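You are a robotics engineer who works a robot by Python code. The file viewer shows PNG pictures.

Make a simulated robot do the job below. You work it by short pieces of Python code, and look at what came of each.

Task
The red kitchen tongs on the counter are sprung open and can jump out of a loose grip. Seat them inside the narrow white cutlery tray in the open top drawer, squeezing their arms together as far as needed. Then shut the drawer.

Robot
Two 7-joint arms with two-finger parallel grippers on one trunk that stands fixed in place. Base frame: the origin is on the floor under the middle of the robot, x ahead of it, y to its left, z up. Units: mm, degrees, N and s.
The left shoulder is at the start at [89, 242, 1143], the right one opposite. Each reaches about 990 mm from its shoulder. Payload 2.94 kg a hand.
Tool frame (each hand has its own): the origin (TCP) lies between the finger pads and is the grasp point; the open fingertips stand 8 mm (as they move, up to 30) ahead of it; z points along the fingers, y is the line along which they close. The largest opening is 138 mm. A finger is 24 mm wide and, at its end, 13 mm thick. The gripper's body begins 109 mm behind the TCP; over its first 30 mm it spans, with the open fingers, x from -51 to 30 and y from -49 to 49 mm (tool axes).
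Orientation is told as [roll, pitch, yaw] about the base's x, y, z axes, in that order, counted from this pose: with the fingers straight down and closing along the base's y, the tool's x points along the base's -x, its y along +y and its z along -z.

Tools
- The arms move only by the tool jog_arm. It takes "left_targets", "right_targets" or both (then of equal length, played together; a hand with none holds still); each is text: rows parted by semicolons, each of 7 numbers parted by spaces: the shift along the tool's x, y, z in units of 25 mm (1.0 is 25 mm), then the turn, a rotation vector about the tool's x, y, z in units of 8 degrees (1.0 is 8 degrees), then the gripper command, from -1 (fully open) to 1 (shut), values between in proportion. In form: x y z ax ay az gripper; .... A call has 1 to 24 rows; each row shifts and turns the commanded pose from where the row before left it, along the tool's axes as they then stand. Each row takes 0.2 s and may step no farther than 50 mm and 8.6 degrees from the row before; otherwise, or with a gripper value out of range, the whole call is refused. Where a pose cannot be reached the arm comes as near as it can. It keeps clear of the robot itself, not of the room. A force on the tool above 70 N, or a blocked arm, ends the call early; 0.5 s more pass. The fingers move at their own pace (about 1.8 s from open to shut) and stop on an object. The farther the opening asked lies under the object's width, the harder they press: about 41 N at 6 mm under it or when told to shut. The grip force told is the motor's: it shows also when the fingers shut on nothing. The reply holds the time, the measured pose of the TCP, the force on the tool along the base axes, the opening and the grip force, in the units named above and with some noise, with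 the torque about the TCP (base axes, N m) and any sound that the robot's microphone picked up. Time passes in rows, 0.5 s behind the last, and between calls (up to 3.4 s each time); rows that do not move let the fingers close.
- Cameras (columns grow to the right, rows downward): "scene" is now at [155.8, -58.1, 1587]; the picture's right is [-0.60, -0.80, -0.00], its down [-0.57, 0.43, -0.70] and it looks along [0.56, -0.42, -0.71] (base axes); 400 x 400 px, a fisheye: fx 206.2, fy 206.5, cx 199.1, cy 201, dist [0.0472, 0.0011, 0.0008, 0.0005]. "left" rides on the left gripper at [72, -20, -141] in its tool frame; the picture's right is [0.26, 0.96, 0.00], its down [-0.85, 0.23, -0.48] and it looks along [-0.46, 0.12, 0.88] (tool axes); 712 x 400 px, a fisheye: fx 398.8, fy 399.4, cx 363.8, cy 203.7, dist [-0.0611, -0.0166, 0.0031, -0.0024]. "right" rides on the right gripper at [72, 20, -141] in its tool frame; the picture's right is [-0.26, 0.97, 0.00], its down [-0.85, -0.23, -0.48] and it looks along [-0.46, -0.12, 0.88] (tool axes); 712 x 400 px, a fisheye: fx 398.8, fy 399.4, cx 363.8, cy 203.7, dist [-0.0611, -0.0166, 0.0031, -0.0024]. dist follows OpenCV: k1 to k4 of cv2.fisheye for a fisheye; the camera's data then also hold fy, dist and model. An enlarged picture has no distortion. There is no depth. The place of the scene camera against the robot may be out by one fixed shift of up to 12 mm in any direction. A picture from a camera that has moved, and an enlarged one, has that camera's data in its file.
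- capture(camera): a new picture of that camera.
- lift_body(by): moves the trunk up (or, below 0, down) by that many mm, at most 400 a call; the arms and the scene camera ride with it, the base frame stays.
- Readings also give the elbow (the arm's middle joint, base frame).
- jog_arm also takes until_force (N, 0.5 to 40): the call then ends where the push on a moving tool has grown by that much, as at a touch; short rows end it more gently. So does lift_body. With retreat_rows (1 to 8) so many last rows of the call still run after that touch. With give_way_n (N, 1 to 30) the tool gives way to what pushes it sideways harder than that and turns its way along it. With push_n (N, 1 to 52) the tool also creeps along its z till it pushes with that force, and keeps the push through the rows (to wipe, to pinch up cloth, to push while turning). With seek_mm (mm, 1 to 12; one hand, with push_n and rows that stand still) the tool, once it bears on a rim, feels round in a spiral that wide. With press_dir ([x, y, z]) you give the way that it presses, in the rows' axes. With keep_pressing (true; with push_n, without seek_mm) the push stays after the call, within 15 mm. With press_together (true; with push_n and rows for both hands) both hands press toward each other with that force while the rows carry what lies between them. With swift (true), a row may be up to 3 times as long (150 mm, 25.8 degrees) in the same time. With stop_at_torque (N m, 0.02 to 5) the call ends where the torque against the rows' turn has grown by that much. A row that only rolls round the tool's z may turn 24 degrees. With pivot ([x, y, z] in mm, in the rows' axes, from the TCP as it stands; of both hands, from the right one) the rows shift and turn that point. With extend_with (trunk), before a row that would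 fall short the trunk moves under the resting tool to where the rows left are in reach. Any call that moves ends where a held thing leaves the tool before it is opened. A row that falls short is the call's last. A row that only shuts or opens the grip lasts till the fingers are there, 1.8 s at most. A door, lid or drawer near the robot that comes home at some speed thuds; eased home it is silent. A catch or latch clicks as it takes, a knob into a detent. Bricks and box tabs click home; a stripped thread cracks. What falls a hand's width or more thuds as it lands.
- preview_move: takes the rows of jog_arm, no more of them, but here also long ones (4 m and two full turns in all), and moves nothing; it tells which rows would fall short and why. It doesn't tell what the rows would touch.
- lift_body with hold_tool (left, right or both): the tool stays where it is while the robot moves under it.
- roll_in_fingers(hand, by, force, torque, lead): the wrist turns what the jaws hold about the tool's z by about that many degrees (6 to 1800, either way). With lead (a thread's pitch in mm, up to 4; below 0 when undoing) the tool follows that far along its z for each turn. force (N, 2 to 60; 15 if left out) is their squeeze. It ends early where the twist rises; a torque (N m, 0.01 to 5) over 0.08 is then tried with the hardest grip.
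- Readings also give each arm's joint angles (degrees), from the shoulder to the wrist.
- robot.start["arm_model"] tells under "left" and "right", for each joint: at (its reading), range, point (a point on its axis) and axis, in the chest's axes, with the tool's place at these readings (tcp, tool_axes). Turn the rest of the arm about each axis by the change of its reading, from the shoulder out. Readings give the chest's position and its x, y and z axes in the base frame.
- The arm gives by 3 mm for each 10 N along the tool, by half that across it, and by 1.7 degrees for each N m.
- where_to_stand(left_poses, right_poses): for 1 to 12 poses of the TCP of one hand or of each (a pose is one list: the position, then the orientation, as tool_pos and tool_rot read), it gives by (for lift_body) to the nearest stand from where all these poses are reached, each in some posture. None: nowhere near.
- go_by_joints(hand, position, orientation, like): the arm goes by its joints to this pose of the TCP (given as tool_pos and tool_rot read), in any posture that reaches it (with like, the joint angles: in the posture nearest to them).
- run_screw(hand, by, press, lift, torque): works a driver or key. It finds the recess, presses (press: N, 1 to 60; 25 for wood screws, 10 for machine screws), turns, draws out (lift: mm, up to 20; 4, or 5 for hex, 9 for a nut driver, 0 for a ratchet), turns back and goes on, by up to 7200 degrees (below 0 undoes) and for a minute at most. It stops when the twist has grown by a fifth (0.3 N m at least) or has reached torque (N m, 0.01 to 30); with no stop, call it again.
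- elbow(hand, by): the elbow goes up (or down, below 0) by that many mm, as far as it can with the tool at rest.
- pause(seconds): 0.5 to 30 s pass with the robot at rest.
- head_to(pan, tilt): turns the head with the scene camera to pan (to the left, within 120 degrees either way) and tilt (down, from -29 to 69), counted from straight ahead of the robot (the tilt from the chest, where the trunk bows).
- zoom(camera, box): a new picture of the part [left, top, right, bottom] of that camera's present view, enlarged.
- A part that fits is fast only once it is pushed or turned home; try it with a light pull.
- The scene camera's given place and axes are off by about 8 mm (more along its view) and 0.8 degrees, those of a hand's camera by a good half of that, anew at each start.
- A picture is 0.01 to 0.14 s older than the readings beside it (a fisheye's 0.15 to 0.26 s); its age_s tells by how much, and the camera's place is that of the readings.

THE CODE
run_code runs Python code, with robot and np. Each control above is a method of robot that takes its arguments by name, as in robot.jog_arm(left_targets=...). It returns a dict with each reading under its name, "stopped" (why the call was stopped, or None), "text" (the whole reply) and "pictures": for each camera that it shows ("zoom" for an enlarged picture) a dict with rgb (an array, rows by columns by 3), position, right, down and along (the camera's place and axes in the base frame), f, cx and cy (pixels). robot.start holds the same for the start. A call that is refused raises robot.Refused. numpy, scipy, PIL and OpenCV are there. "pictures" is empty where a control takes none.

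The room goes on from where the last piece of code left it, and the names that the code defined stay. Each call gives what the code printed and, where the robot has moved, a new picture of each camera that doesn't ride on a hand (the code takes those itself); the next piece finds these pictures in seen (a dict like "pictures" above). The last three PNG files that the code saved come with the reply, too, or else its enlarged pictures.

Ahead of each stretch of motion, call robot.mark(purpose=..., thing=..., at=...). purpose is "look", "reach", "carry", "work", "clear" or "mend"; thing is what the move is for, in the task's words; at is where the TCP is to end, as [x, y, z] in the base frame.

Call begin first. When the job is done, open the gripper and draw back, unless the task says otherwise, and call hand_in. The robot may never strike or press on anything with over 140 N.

Request:
begin()

```text
The code runs in /workdir/runs/start0.
t: 0.0
left_tool_pos: [510.3, -8.1, 1073.1]
left_tool_rot: [-0.1, 0.0, 0.0]
left_wrist_force: [0.5, -0.8, 0.4]
left_ft_torque: [0.0, -0.01, 0.02]
left_grip_width: 138.2
left_grip_force: 0.0
left_joint angles: [95.5, 34.7, -45.3, 109.1, 103.1, -115.0, 97.7]
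left_elbow: [455.0, 312.6, 1179.9]
right_tool_pos: [89.0, -690.8, 1072.9]
right_tool_rot: [0.0, 0.0, -0.1]
right_wrist_force: [0.1, 0.7, 0.2]
right_ft_torque: [0.01, 0.03, 0.03]
right_grip_width: 138.1
right_grip_force: 0.2
right_joint angles: [117.8, 55.5, 78.8, 116.9, 61.0, 88.6, 27.8]
right_elbow: [351.4, -444.5, 1323.1]
trunk travel left (down, up): [-296.0, 438.0]
chest position: [45.9, -0.6, 1125.6]
chest axes: [[0.9922, 0.0, -0.1246], [0.0, 1.0, 0.0003], [0.1246, -0.0003, 0.9922]]
head pan, tilt: [-36.6, 45.5]
at 0 s; pictures: scene
```

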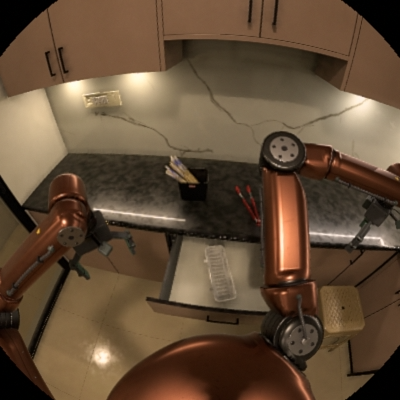

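```python
import numpy as np, cv2
from PIL import Image
print(robot.start.keys())
print(robot.start['arm_model'])
p=robot.start['pictures']['scene']
print({k:v for k,v in p.items() if k!='rgb'})
def save(p,name,s=1):
    im=Image.fromarray(np.asarray(p['rgb']).astype(np.uint8))
    if s!=1: im=im.resize((int(im.width*s),int(im.height*s)),Image.LANCZOS)
    im.save(name)
save(p,'s.png',2.5)
z=robot.zoom(camera='scene',box=[140,150,340,350])
print(z['pictures']['zoom']['rgb'].shape,{k:v for k,v in z['pictures']['zoom'].items() if k!='rgb'})
save(z['pictures']['zoom'],'z.png')
```

```text
dict_keys(['stopped', 'text', 't', 'left_tool_pos', 'left_tool_rot', 'left_wrist_force', 'left_ft_torque', 'left_grip_width', 'left_grip_force', 'left_joint angles', 'left_elbow', 'right_tool_pos', 'right_tool_rot', 'right_wrist_force', 'right_ft_torque', 'right_grip_width', 'right_grip_force', 'right_joint angles', 'right_elbow', 'trunk travel left (down, up)', 'chest position', 'chest axes', 'head pan, tilt', 'pictures', 'arm_model'])
{'left': {'at': [95.46, 34.68, -45.26, 109.14, 103.13, -114.99, 97.75], 'range': [[-66.0, 170.0], [-23.0, 147.0], [-147.0, 147.0], [2.0, 144.0], [-164.0, 164.0], [-115.0, 115.0], [-172.0, 172.0]], 'point': [[19.6, 175.3, 0.1], [41.4, 242.2, 22.9], [148.0, 271.4, 42.6], [401.4, 312.4, 104.2], [412.1, 212.0, 159.3], [435.6, -7.9, 262.4], [442.5, -7.9, 207.8]], 'axis': [[0.0001, -0.9554, -0.2952], [-0.0955, -0.2939, 0.9511], [-0.9494, -0.2604, -0.1758], [0.2785, -0.4386, -0.8544], [0.174, 0.898, -0.4043], [-0.9831, 0.1347, -0.1238], [-0.1249, 0.0004, 0.9922]], 'slides': [False, False, False, False, False, False, False], 'tcp': [467.7, -8.0, 7.4], 'tool_axes': [[-0.9922, -0.0001, -0.1249], [-0.0001, 1.0, -0.0004], [0.1249, -0.0004, -0.9922]]}, 'right': {'at':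 [117.84, 55.51, 78.83, 116.93, 61.03, 88.56, 27.79], 'range': [[-66.0, 170.0], [-23.0, 147.0], [-147.0, 147.0], [2.0, 144.0], [-164.0, 164.0], [-115.0, 115.0], [-172.0, 172.0]], 'point': [[19.6, -174.6, 0.2], [38.9, -239.0, 30.8], [116.8, -293.4, 90.8], [278.7, -444.6, 234.4], [192.6, -520.8, 236.3], [17.4, -688.3, 208.4], [24.2, -688.3, 153.9]], 'axis': [[-0.0001, -0.9552, 0.2958], [0.4673, -0.2616, -0.8445], [0.6936, -0.4839, 0.5337], [0.3522, -0.4185, -0.8372], [-0.8744, -0.4662, -0.1349], [0.4626, -0.8846, 0.0583], [0.1245, -0.0003, -0.9922]], 'slides': [False, False, False, False, False, False, False], 'tcp': [49.4, -688.4, -46.6], 'tool_axes': [[-0.9922, 0.0, -0.1245], [0.0, 1.0, -0.0003], [0.1245, -0.0003, -0.9922]]}}
{'position': array([ 155.8,  -58.1, 1587. ]), 'right': array([-5.96e-01, -8.03e-01, -1.00e-04]), 'down': array([-0.5733,  0.4256, -0.7002]), 'along': array([ 0.5622, -0.4173, -0.714 ]), 'f': 206.2, 'cx': 199.1, 'cy': 201.0, 'fy': 206.5, 'dist': array([0.0472, 0.0011, 0.0008, 0.0005]), 'model': 'fisheye', 'age_s': 0.184}
(400, 400, 3) {'position': array([ 155.8,  -58.1, 1587. ]), 'right': array([-5.96e-01, -8.03e-01, -1.00e-04]), 'down': array([-0.5733,  0.4256, -0.7002]), 'along': array([ 0.5622, -0.4173, -0.714 ]), 'f': 304.9, 'cx': 105.7, 'cy': 89.1, 'age_s': 0.184}
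at 0 s; pictures: s.png, z.png
```

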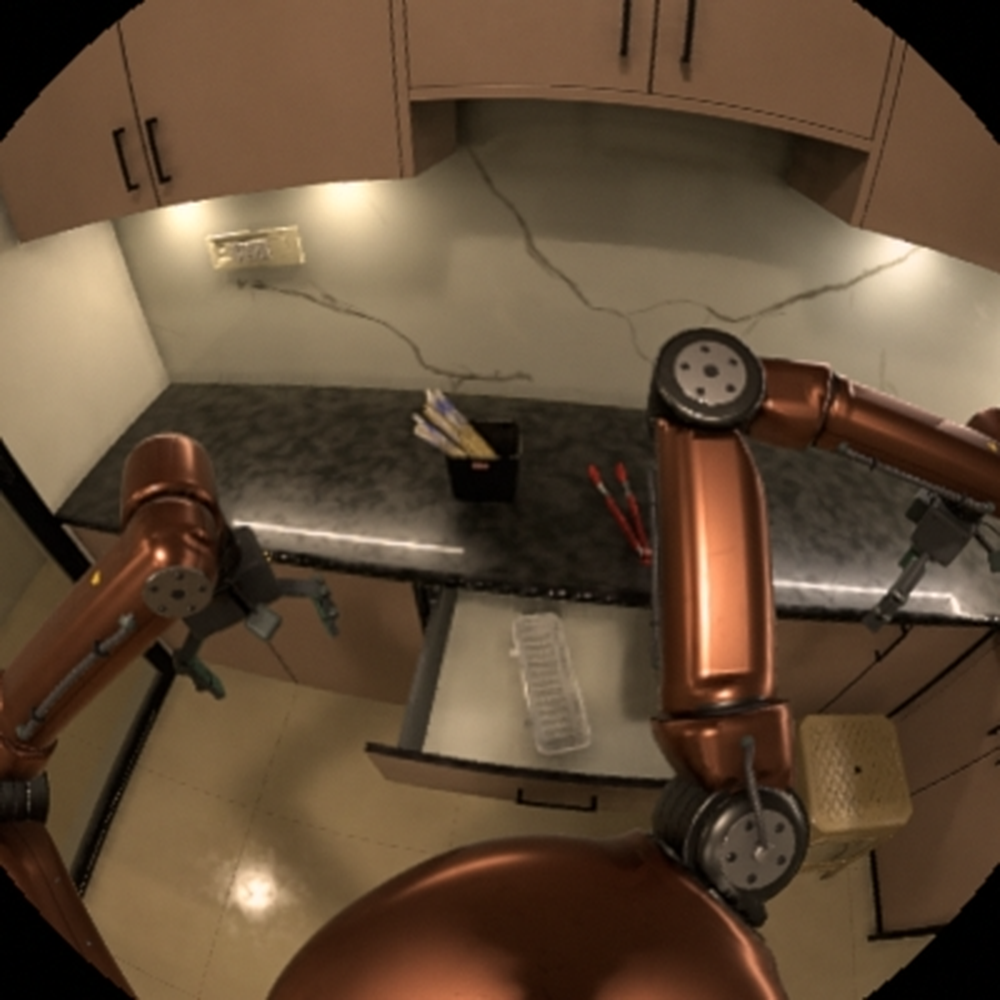

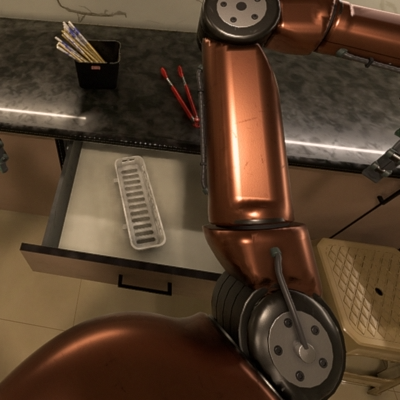

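```python
def zoom(cam,box,name=None,s=2.5):
    z=robot.zoom(camera=cam,box=box)['pictures']['zoom']
    if name: save(z,name,s)
    return z
zt=zoom('scene',[220,175,280,235],'zt.png')
ztr=zoom('scene',[185,238,255,308],'ztr.png')
cl=robot.capture(camera='left')['pictures']['left']
cr=robot.capture(camera='right')['pictures']['right']
Image.fromarray(np.vstack([cl['rgb'],cr['rgb']]).astype(np.uint8)).resize((1068,1200),Image.LANCZOS).save('h.png')
for z in (zt,ztr,cl,cr): print({k:v for k,v in z.items() if k!='rgb'})
```

```text
{'position': array([ 155.8,  -58.1, 1587. ]), 'right': array([-5.96e-01, -8.03e-01, -1.00e-04]), 'down': array([-0.5733,  0.4256, -0.7002]), 'along': array([ 0.5622, -0.4173, -0.714 ]), 'f': 1281.9, 'cx': -130.7, 'cy': 173.5, 'age_s': 0.184}
{'position': array([ 155.8,  -58.1, 1587. ]), 'right': array([-5.96e-01, -8.03e-01, -1.00e-04]), 'down': array([-0.5733,  0.4256, -0.7002]), 'along': array([ 0.5622, -0.4173, -0.714 ]), 'f': 1015.3, 'cx': 84.8, 'cy': -184.3, 'age_s': 0.184}
{'position': array([ 438.3,  -28.5, 1215.7]), 'right': array([-2.608e-01,  9.654e-01,  7.000e-04]), 'down': array([0.8495, 0.2291, 0.4752]), 'along': array([ 0.4586,  0.1246, -0.8799]), 'f': 398.8, 'cx': 363.8, 'cy': 203.7, 'fy': 399.4, 'dist': array([-0.0611, -0.0166,  0.0031, -0.0024]), 'model': 'fisheye', 'age_s': 0.244}
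{'position': array([  16.5, -668.9, 1214.3]), 'right': array([2.617e-01, 9.652e-01, 7.000e-04]), 'down': array([ 0.8488, -0.2305,  0.4758]), 'along': array([ 0.4593, -0.1239, -0.8795]), 'f': 398.8, 'cx': 363.8, 'cy': 203.7, 'fy': 399.4, 'dist': array([-0.0611, -0.0166,  0.0031, -0.0024]), 'model': 'fisheye', 'age_s': 0.181}
at 0 s; pictures: zt.png, ztr.png, h.png
```

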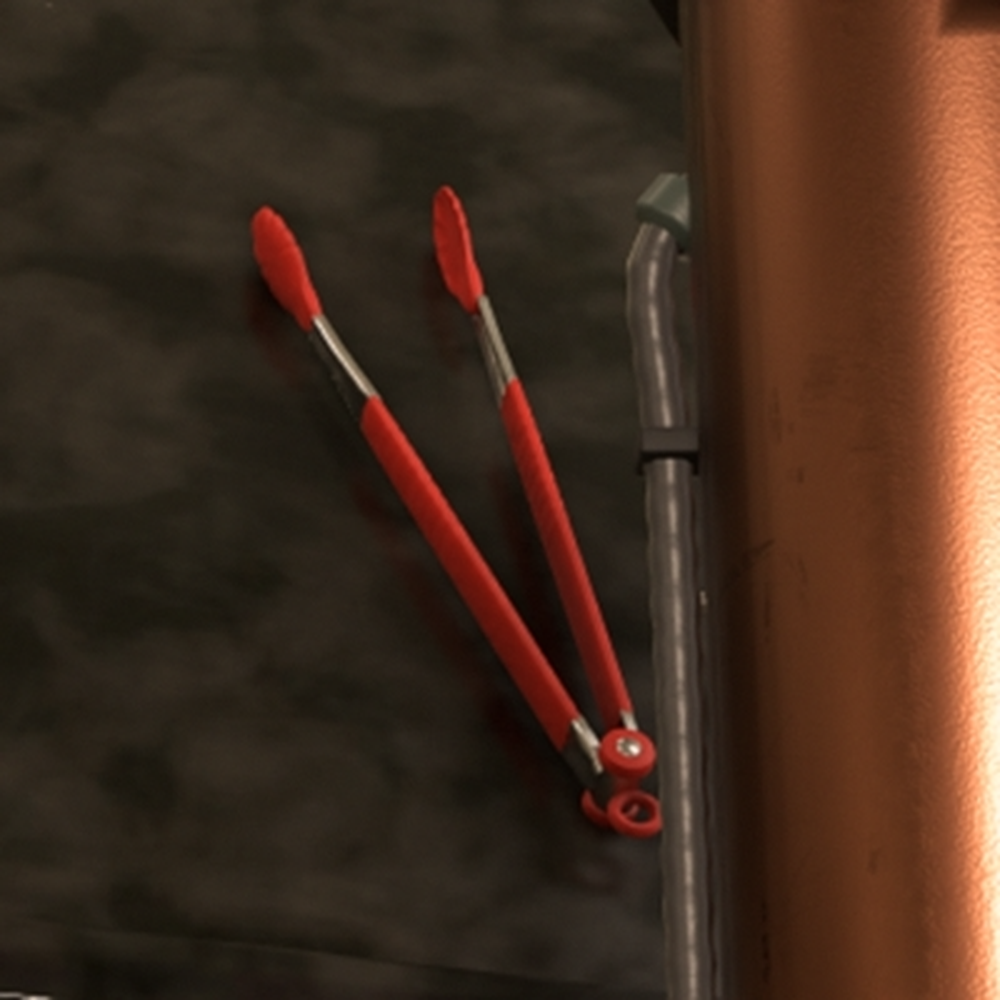

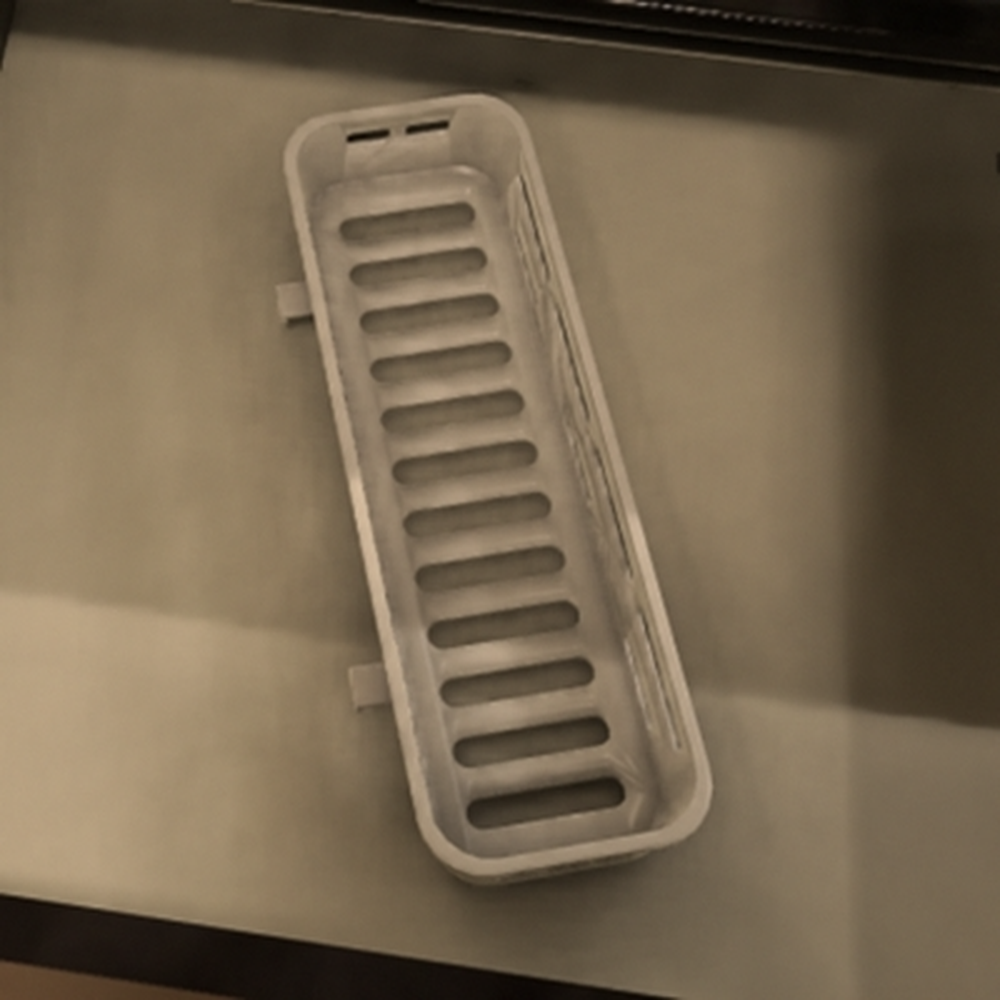

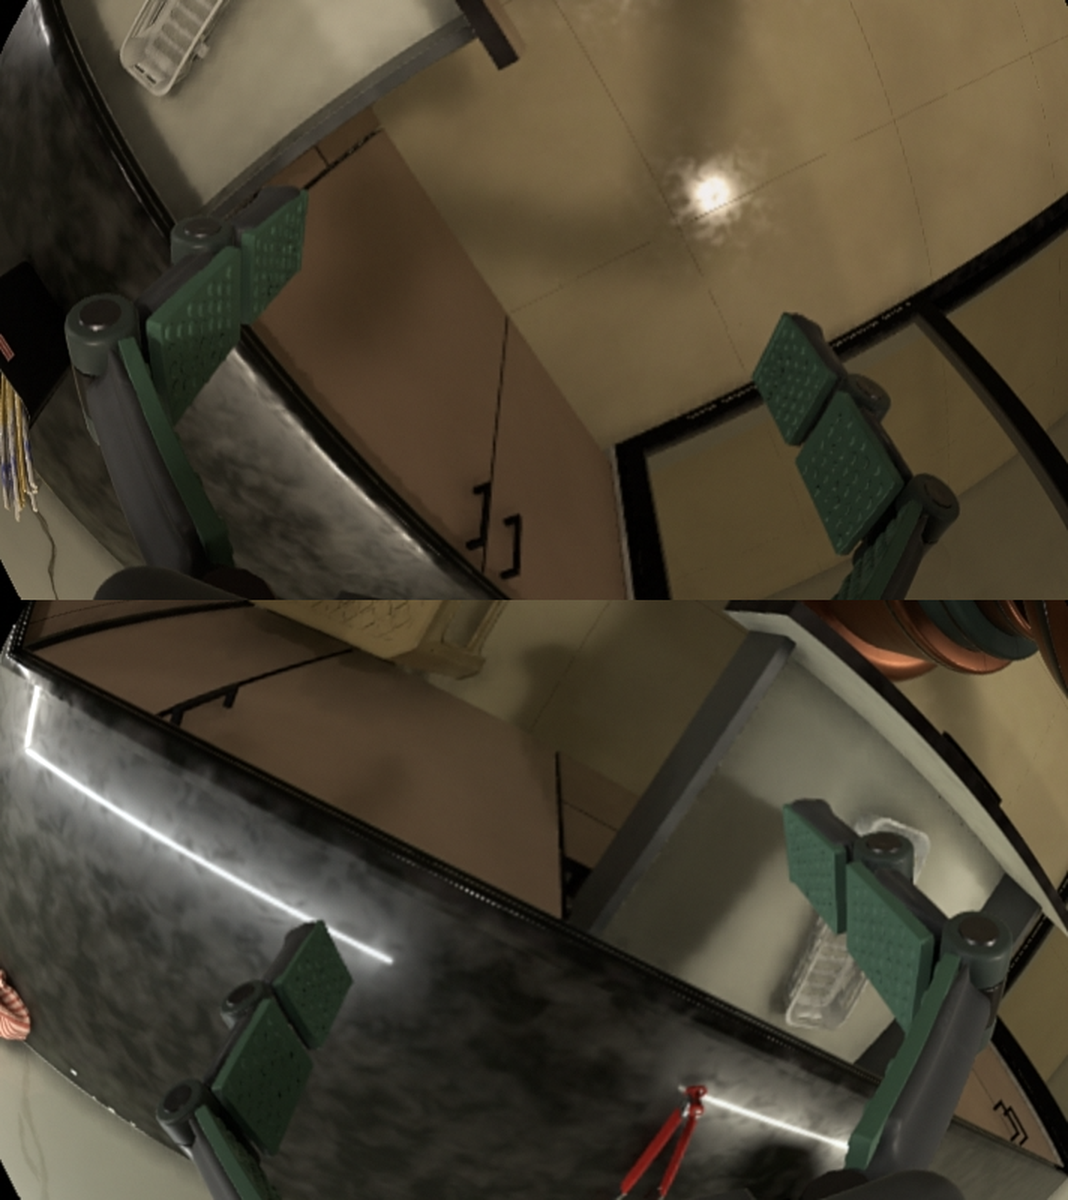

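```python
def ray(p,u,v):
    fy=p.get('fy',p['f'])
    if p.get('model')=='fisheye':
        K=np.array([[p['f'],0,p['cx']],[0,fy,p['cy']],[0,0,1.]])
        x,y=cv2.fisheye.undistortPoints(np.array([[[u,v]]],float),K,np.array(p['dist'],float))[0,0]
    else:
        x,y=(u-p['cx'])/p['f'],(v-p['cy'])/fy
    d=x*np.array(p['right'])+y*np.array(p['down'])+np.array(p['along'])
    return np.array(p['position'],float),d/np.linalg.norm(d)
def rs(p,u,v,s=2.5): return ray(p,(u+.5)/s-.5,(v+.5)/s-.5)
def onz(r,z):
    o,d=r; return o+d*(z-o[2])/d[2]
def tri(*rr):
    A=np.zeros((3,3));b=np.zeros(3)
    for o,d in rr:
        M=np.eye(3)-np.outer(d,d);A+=M;b+=M@o
    x=np.linalg.solve(A,b)
    return x.round(1),[round(float(np.linalg.norm(np.cross(x-o,d))),1) for o,d in rr]
def proj(p,X):
    d=np.array(X,float)-p['position']
    c=np.array([d@p['right'],d@p['down'],d@p['along']])
    fy=p.get('fy',p['f'])
    if p.get('model')=='fisheye':
        r=np.hypot(c[0],c[1]);th=np.arctan2(r,c[2]);k=p['dist']
        td=th*(1+k[0]*th**2+k[1]*th**4+k[2]*th**6+k[3]*th**8)
        return np.array([p['cx']+p['f']*td*c[0]/r,p['cy']+fy*td*c[1]/r])
    return np.array([p['cx']+p['f']*c[0]/c[2],p['cy']+fy*c[1]/c[2]])
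np.set_printoptions(suppress=True,precision=2)
zr1=zoom('right',[400,310,490,400],'a.png',2)
zr2=zoom('right',[490,130,660,300],'b.png',2)
zl1=zoom('left',[70,0,170,100],'c.png',2)
print(zr1['rgb'].shape)
```

```text
(712, 712, 3)
at 0 s; pictures: a.png, b.png, c.png
```

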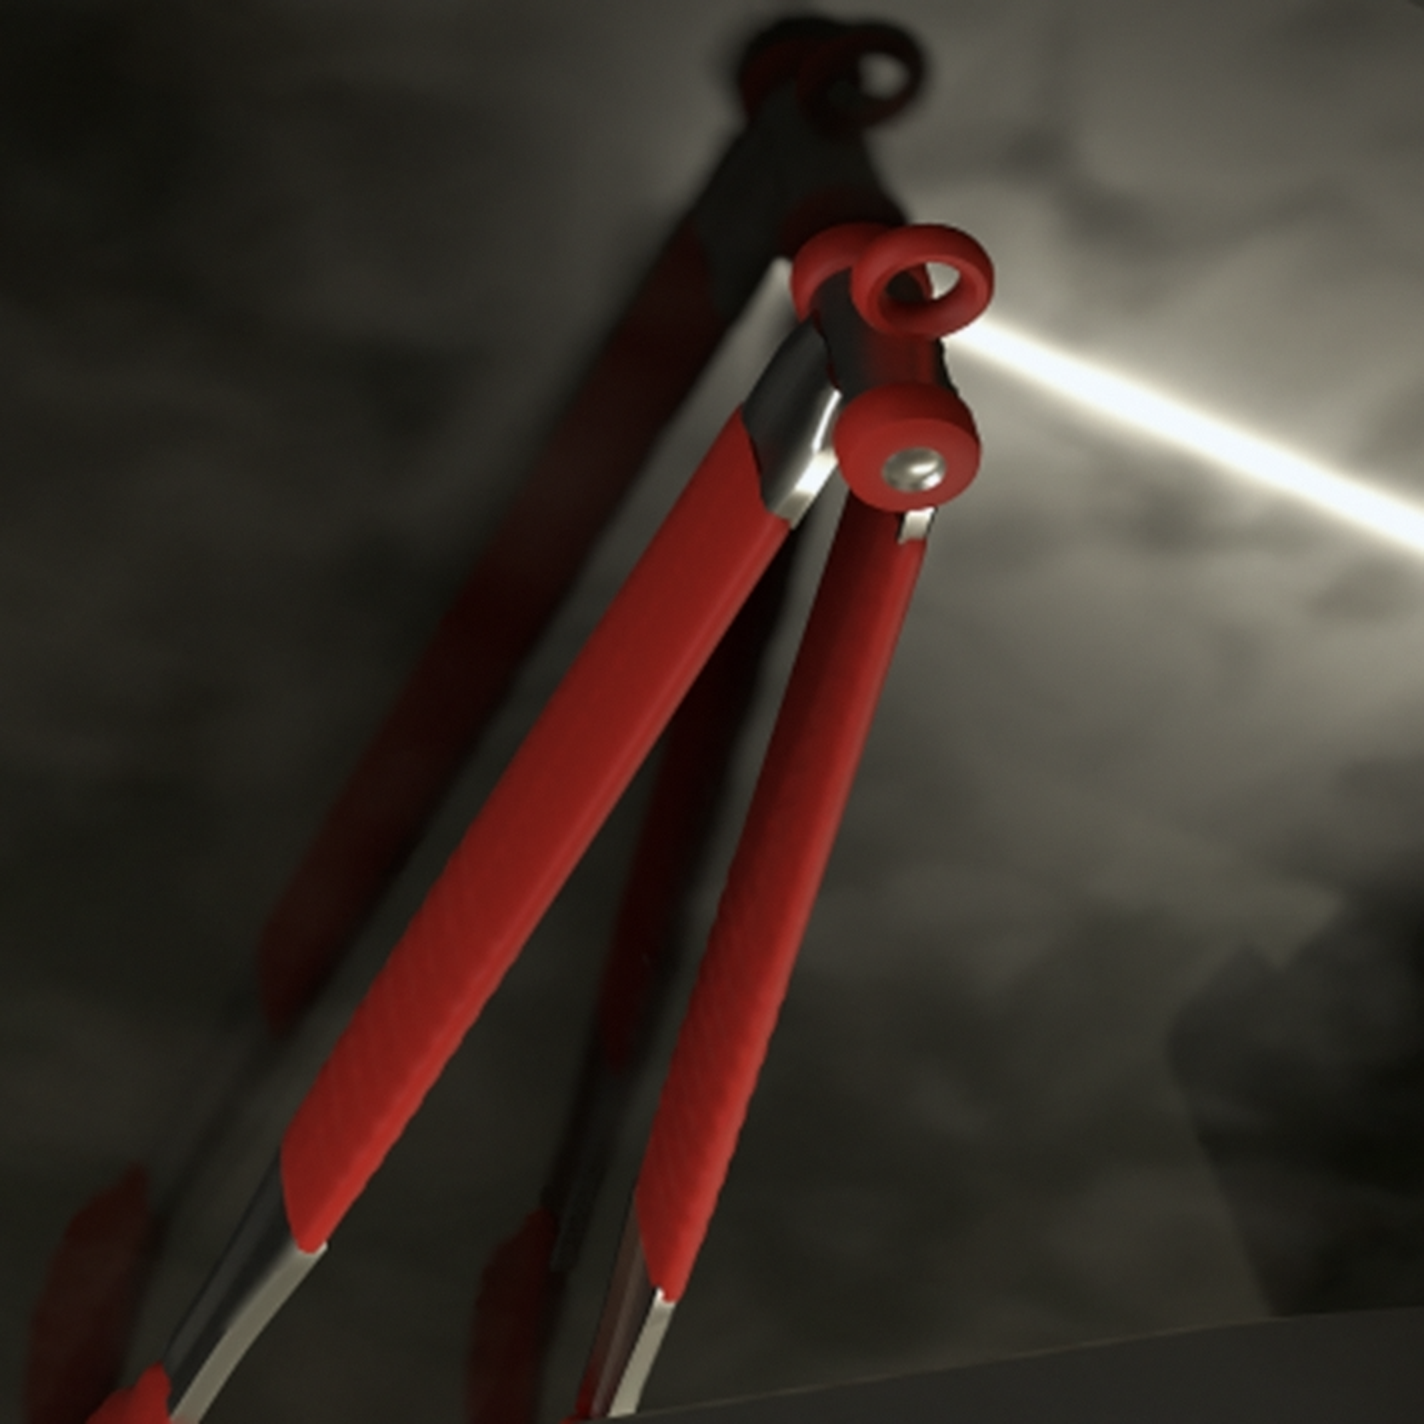

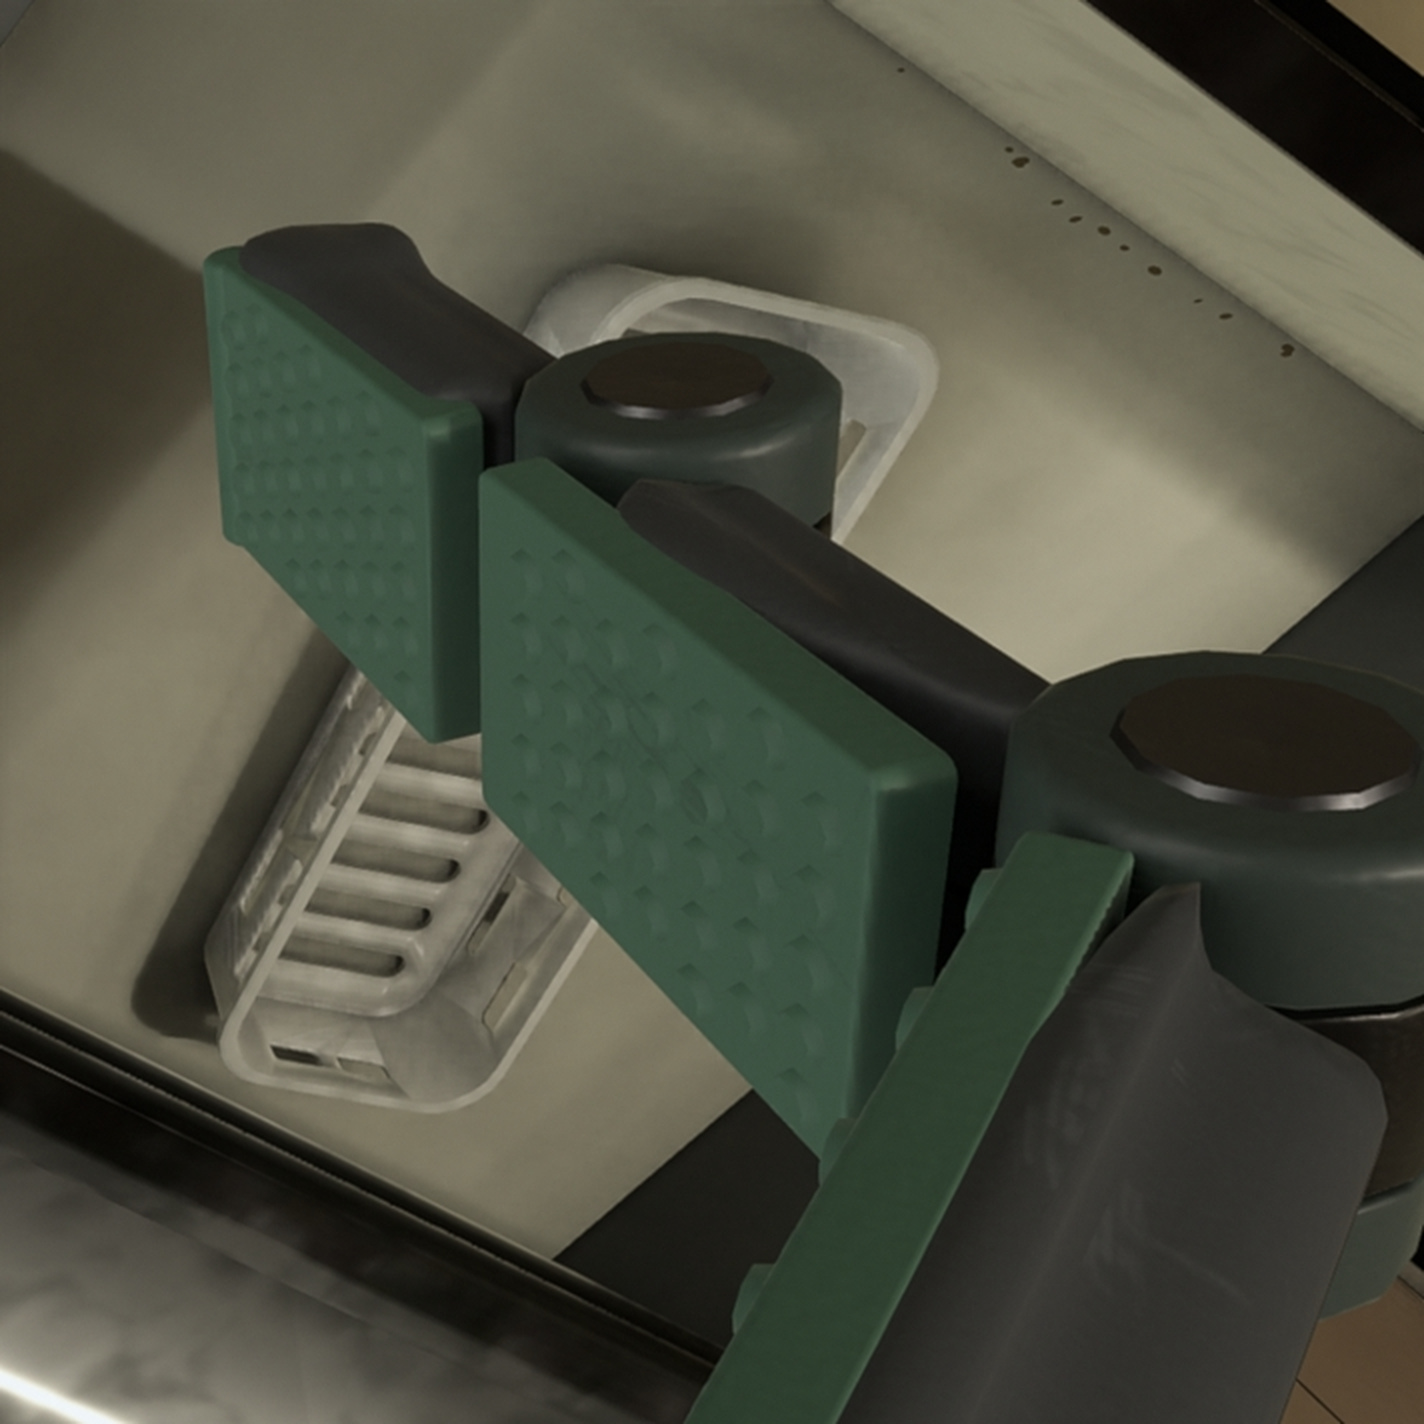

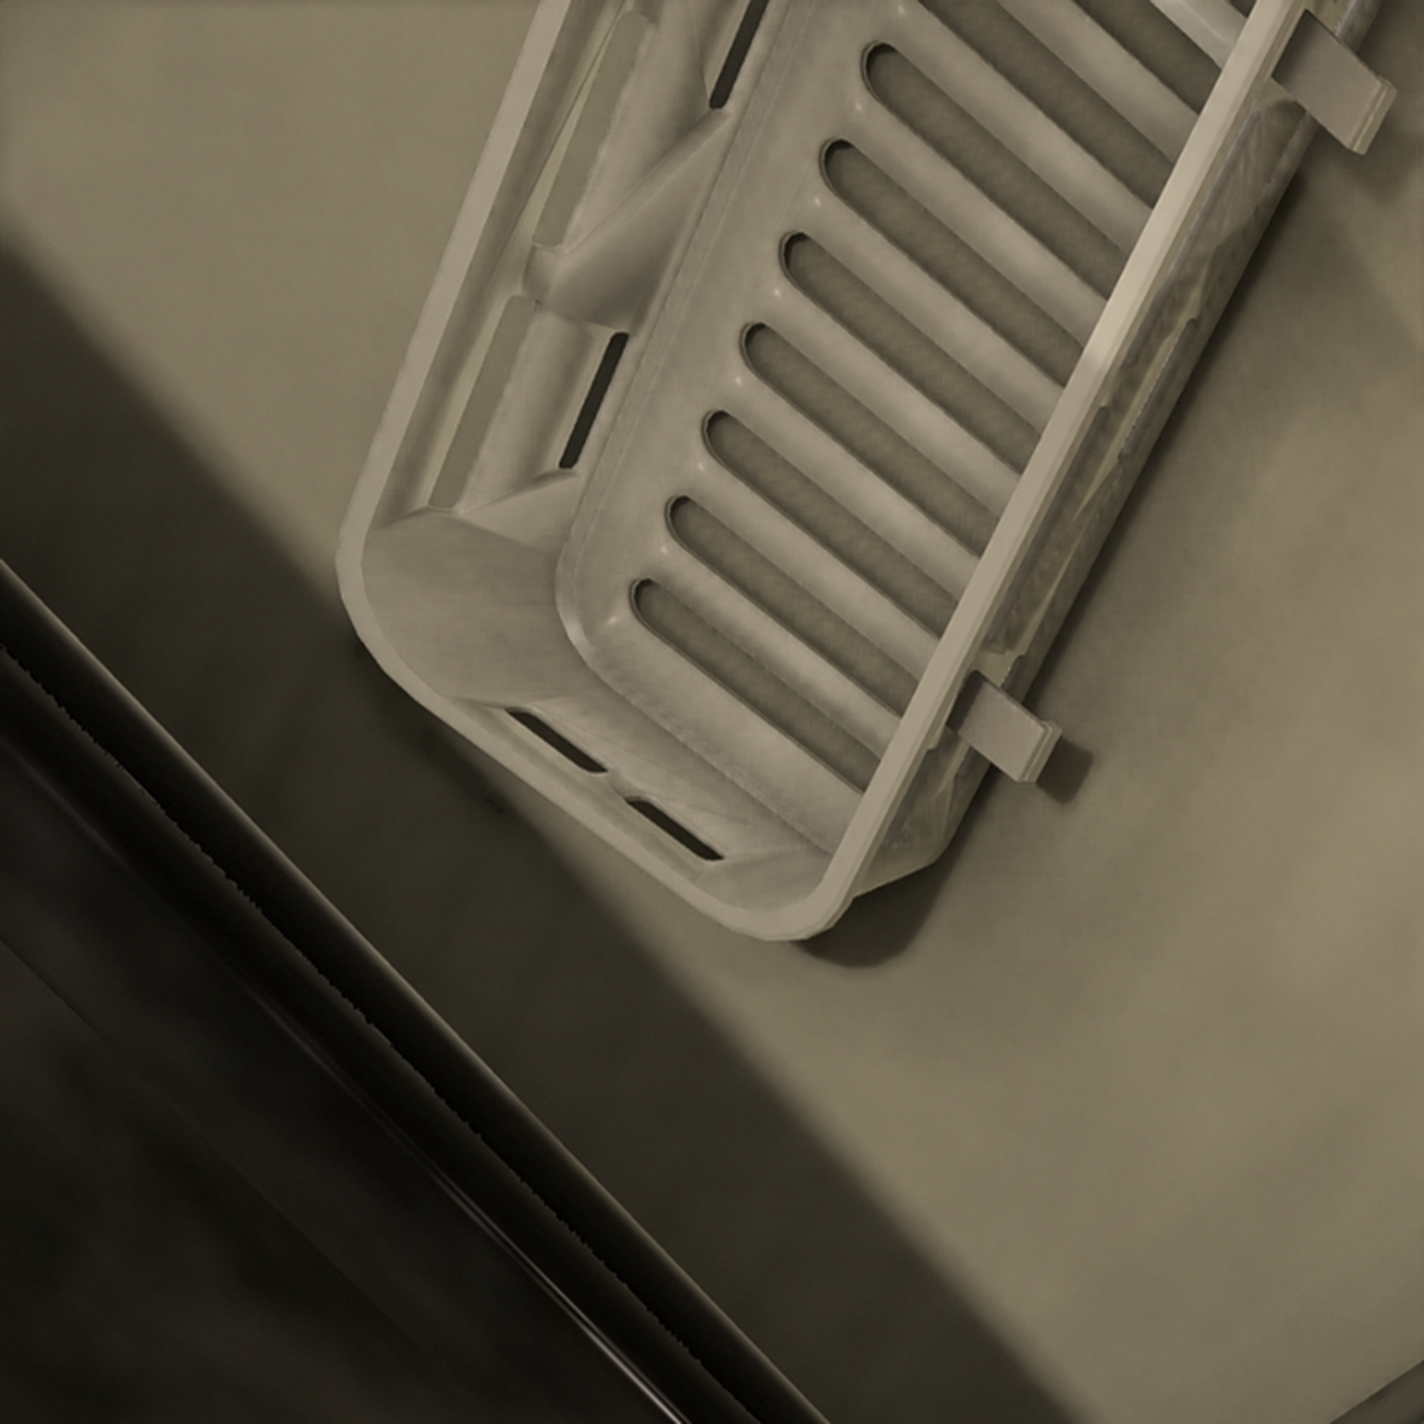

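```python
print('rivet',tri(rs(zt,628,746),rs(zr1,914,470,2)))
print('ring',tri(rs(zt,636,810),rs(zr1,924,285,2)))
print('R sleeve far',tri(rs(zt,513,381),rs(zr1,312,1248,2)))
print('L sleeve far',tri(rs(zt,372,397),rs(zr1,667,1297,2)))
print('R sleeve near',tri(rs(zt,627,712),rs(zr1,786,520,2)))
print('L sleeve near',tri(rs(zt,577,719),rs(zr1,913,540,2)))
print('tray slot mid',tri(rs(ztr,398,130),rs(zl1,617,785,2),rs(zr2,329,1061,2)))
print('tray slot mid',tri(rs(ztr,398,130),rs(zl1,617,785,2)),tri(rs(zl1,617,785,2),rs(zr2,329,1061,2)))
print('tab1',tri(rs(ztr,277,285),rs(zl1,1030,783,2)),tri(rs(ztr,281,322),rs(zl1,1060,730,2)))
print('tab2',tri(rs(ztr,350,667),rs(zl1,1362,153,2)),tri(rs(ztr,355,709),rs(zl1,1394,92,2)))
print('slot1 right end',tri(rs(ztr,475,213),rs(zl1,636,586,2)))
print('slot1 left end',tri(rs(ztr,340,231),rs(zr2,404,965,2)))
print('slot7 right end',tri(rs(ztr,551,503),rs(zl1,868,50,2)))
```

```text
rivet (array([ 467.1, -640.9,  843.4]), [1.8, 1.8])
ring (array([ 454.8, -634.9,  829.7]), [2.1, 2.1])
R sleeve far (array([ 598.5, -734.2,  835.7]), [2.3, 2.3])
L sleeve far (array([ 621.8, -692. ,  834.8]), [2.2, 2.2])
R sleeve near (array([ 478.9, -655.6,  837.2]), [1.8, 1.8])
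L sleeve near (array([ 486.3, -642. ,  836.7]), [1.6, 1.6])
tray slot mid (array([ 560.7, -456.3,  662.2]), [1.7, 1.1, 1.3])
tray slot mid (array([ 559.1, -452.6,  668.9]), [0.3, 0.3]) (array([ 559.7, -456.8,  662.4]), [0.8, 0.8])
tab1 (array([ 537.3, -373. ,  660.3]), [0.3, 0.3]) (array([ 524.3, -365. ,  660.8]), [0.5, 0.5])
tab2 (array([ 406. , -304.9,  655.8]), [0.1, 0.1]) (array([ 394.2, -298.1,  655.7]), [0.8, 0.8])
slot1 right end (array([ 523.6, -466.8,  637.5]), [0.2, 0.2])
slot1 left end (array([ 552. , -418.1,  632.2]), [1.0, 1.0])
slot7 right end (array([ 413.6, -410.8,  634.1]), [0.2, 0.2])
at 0 s; pictures: none, as the robot has not moved
```

```python
for z in (670,675,680,685):
    print(z)
    print(' scene rim far mid',onz(rs(ztr,395,106),z),' near mid',onz(rs(ztr,575,858),z))
    print(' scene L',onz(rs(ztr,291,170),z),onz(rs(ztr,422,810),z),' R',onz(rs(ztr,526,135),z),onz(rs(ztr,703,770),z))
    print(' left cam L',onz(rs(zl1,843,880,2),z),onz(rs(zl1,1275,5,2),z),'R',onz(rs(zl1,352,545,2),z),onz(rs(zl1,553,5,2),z),'far',onz(rs(zl1,580,815,2),z))
    print(' right cam L',onz(rs(zr2,500,1075,2),z),onz(rs(zr2,925,395,2),z),'R',onz(rs(zr2,232,1030,2),z),onz(rs(zr2,612,325,2),z),'far',onz(rs(zr2,345,1097,2),z),'near',onz(rs(zr2,800,308,2),z))
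for nm,uv in dict(Ltip=(265,208),Rtip=(445,187)).items(): print(nm,onz(rs(zt,*uv),830))
zd=zoom('scene',[135,225,275,340],'a.png',3)
zl2=zoom('left',[100,0,370,180],'b.png',2)
zr3=zoom('right',[360,0,712,260],'c.png',2)
```

```text
670
 scene rim far mid [ 568.45 -458.62  670.  ]  near mid [ 308.51 -322.67  670.  ]
 scene L [ 570.54 -405.59  670.  ] [ 350.7 -291.2  670. ]  R [ 525.73 -493.17  670.  ] [ 303.16 -376.87  670.  ]
 left cam L [ 565.51 -407.17  670.  ] [ 388.36 -313.3   670.  ] R [ 526.05 -496.8   670.  ] [ 423.37 -442.81  670.  ] far [ 566.82 -460.06  670.  ]
 right cam L [ 572.71 -403.57  670.  ] [ 347.45 -287.76  670.  ] R [ 528.96 -490.4   670.  ] [ 302.49 -373.8   670.  ] far [ 568.84 -454.77  670.  ] near [ 310.96 -323.66  670.  ]
675
 scene rim far mid [ 566.2  -456.43  675.  ]  near mid [ 307.68 -321.23  675.  ]
 scene L [ 568.28 -403.69  675.  ] [ 349.64 -289.93  675.  ]  R [ 523.71 -490.79  675.  ] [ 302.36 -375.13  675.  ]
 left cam L [ 564.34 -403.7   675.  ] [ 388.82 -310.69  675.  ] R [ 525.25 -492.51  675.  ] [ 423.51 -439.02  675.  ] far [ 565.64 -456.1   675.  ]
 right cam L [ 567.6  -406.01  675.  ] [ 344.41 -291.26  675.  ] R [ 524.25 -492.04  675.  ] [ 299.86 -376.51  675.  ] far [ 563.76 -456.74  675.  ] near [ 308.25 -326.83  675.  ]
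680
 scene rim far mid [ 563.95 -454.25  680.  ]  near mid [ 306.84 -319.79  680.  ]
 scene L [ 566.02 -401.8   680.  ] [ 348.58 -288.65  680.  ]  R [ 521.7  -488.42  680.  ] [ 301.56 -373.39  680.  ]
 left cam L [ 563.18 -400.23  680.  ] [ 389.28 -308.08  680.  ] R [ 524.44 -488.21  680.  ] [ 423.65 -435.22  680.  ] far [ 564.46 -452.15  680.  ]
 right cam L [ 562.49 -408.44  680.  ] [ 341.37 -294.76  680.  ] R [ 519.54 -493.68  680.  ] [ 297.23 -379.22  680.  ] far [ 558.69 -458.71  680.  ] near [ 305.55 -330.01  680.  ]
685
 scene rim far mid [ 561.7  -452.07  685.  ]  near mid [ 306.01 -318.34  685.  ]
 scene L [ 563.76 -399.9   685.  ] [ 347.51 -287.38  685.  ]  R [ 519.68 -486.05  685.  ] [ 300.75 -371.65  685.  ]
 left cam L [ 562.01 -396.76  685.  ] [ 389.74 -305.47  685.  ] R [ 523.64 -483.92  685.  ] [ 423.78 -431.42  685.  ] far [ 563.29 -448.2   685.  ]
 right cam L [ 557.38 -410.88  685.  ] [ 338.33 -298.27  685.  ] R [ 514.84 -495.32  685.  ] [ 294.61 -381.93  685.  ] far [ 553.62 -460.68  685.  ] near [ 302.84 -333.18  685.  ]
Ltip [ 717.18 -736.42  830.  ]
Rtip [ 686.99 -796.07  830.  ]
at 0 s; pictures: a.png, b.png, c.png
```

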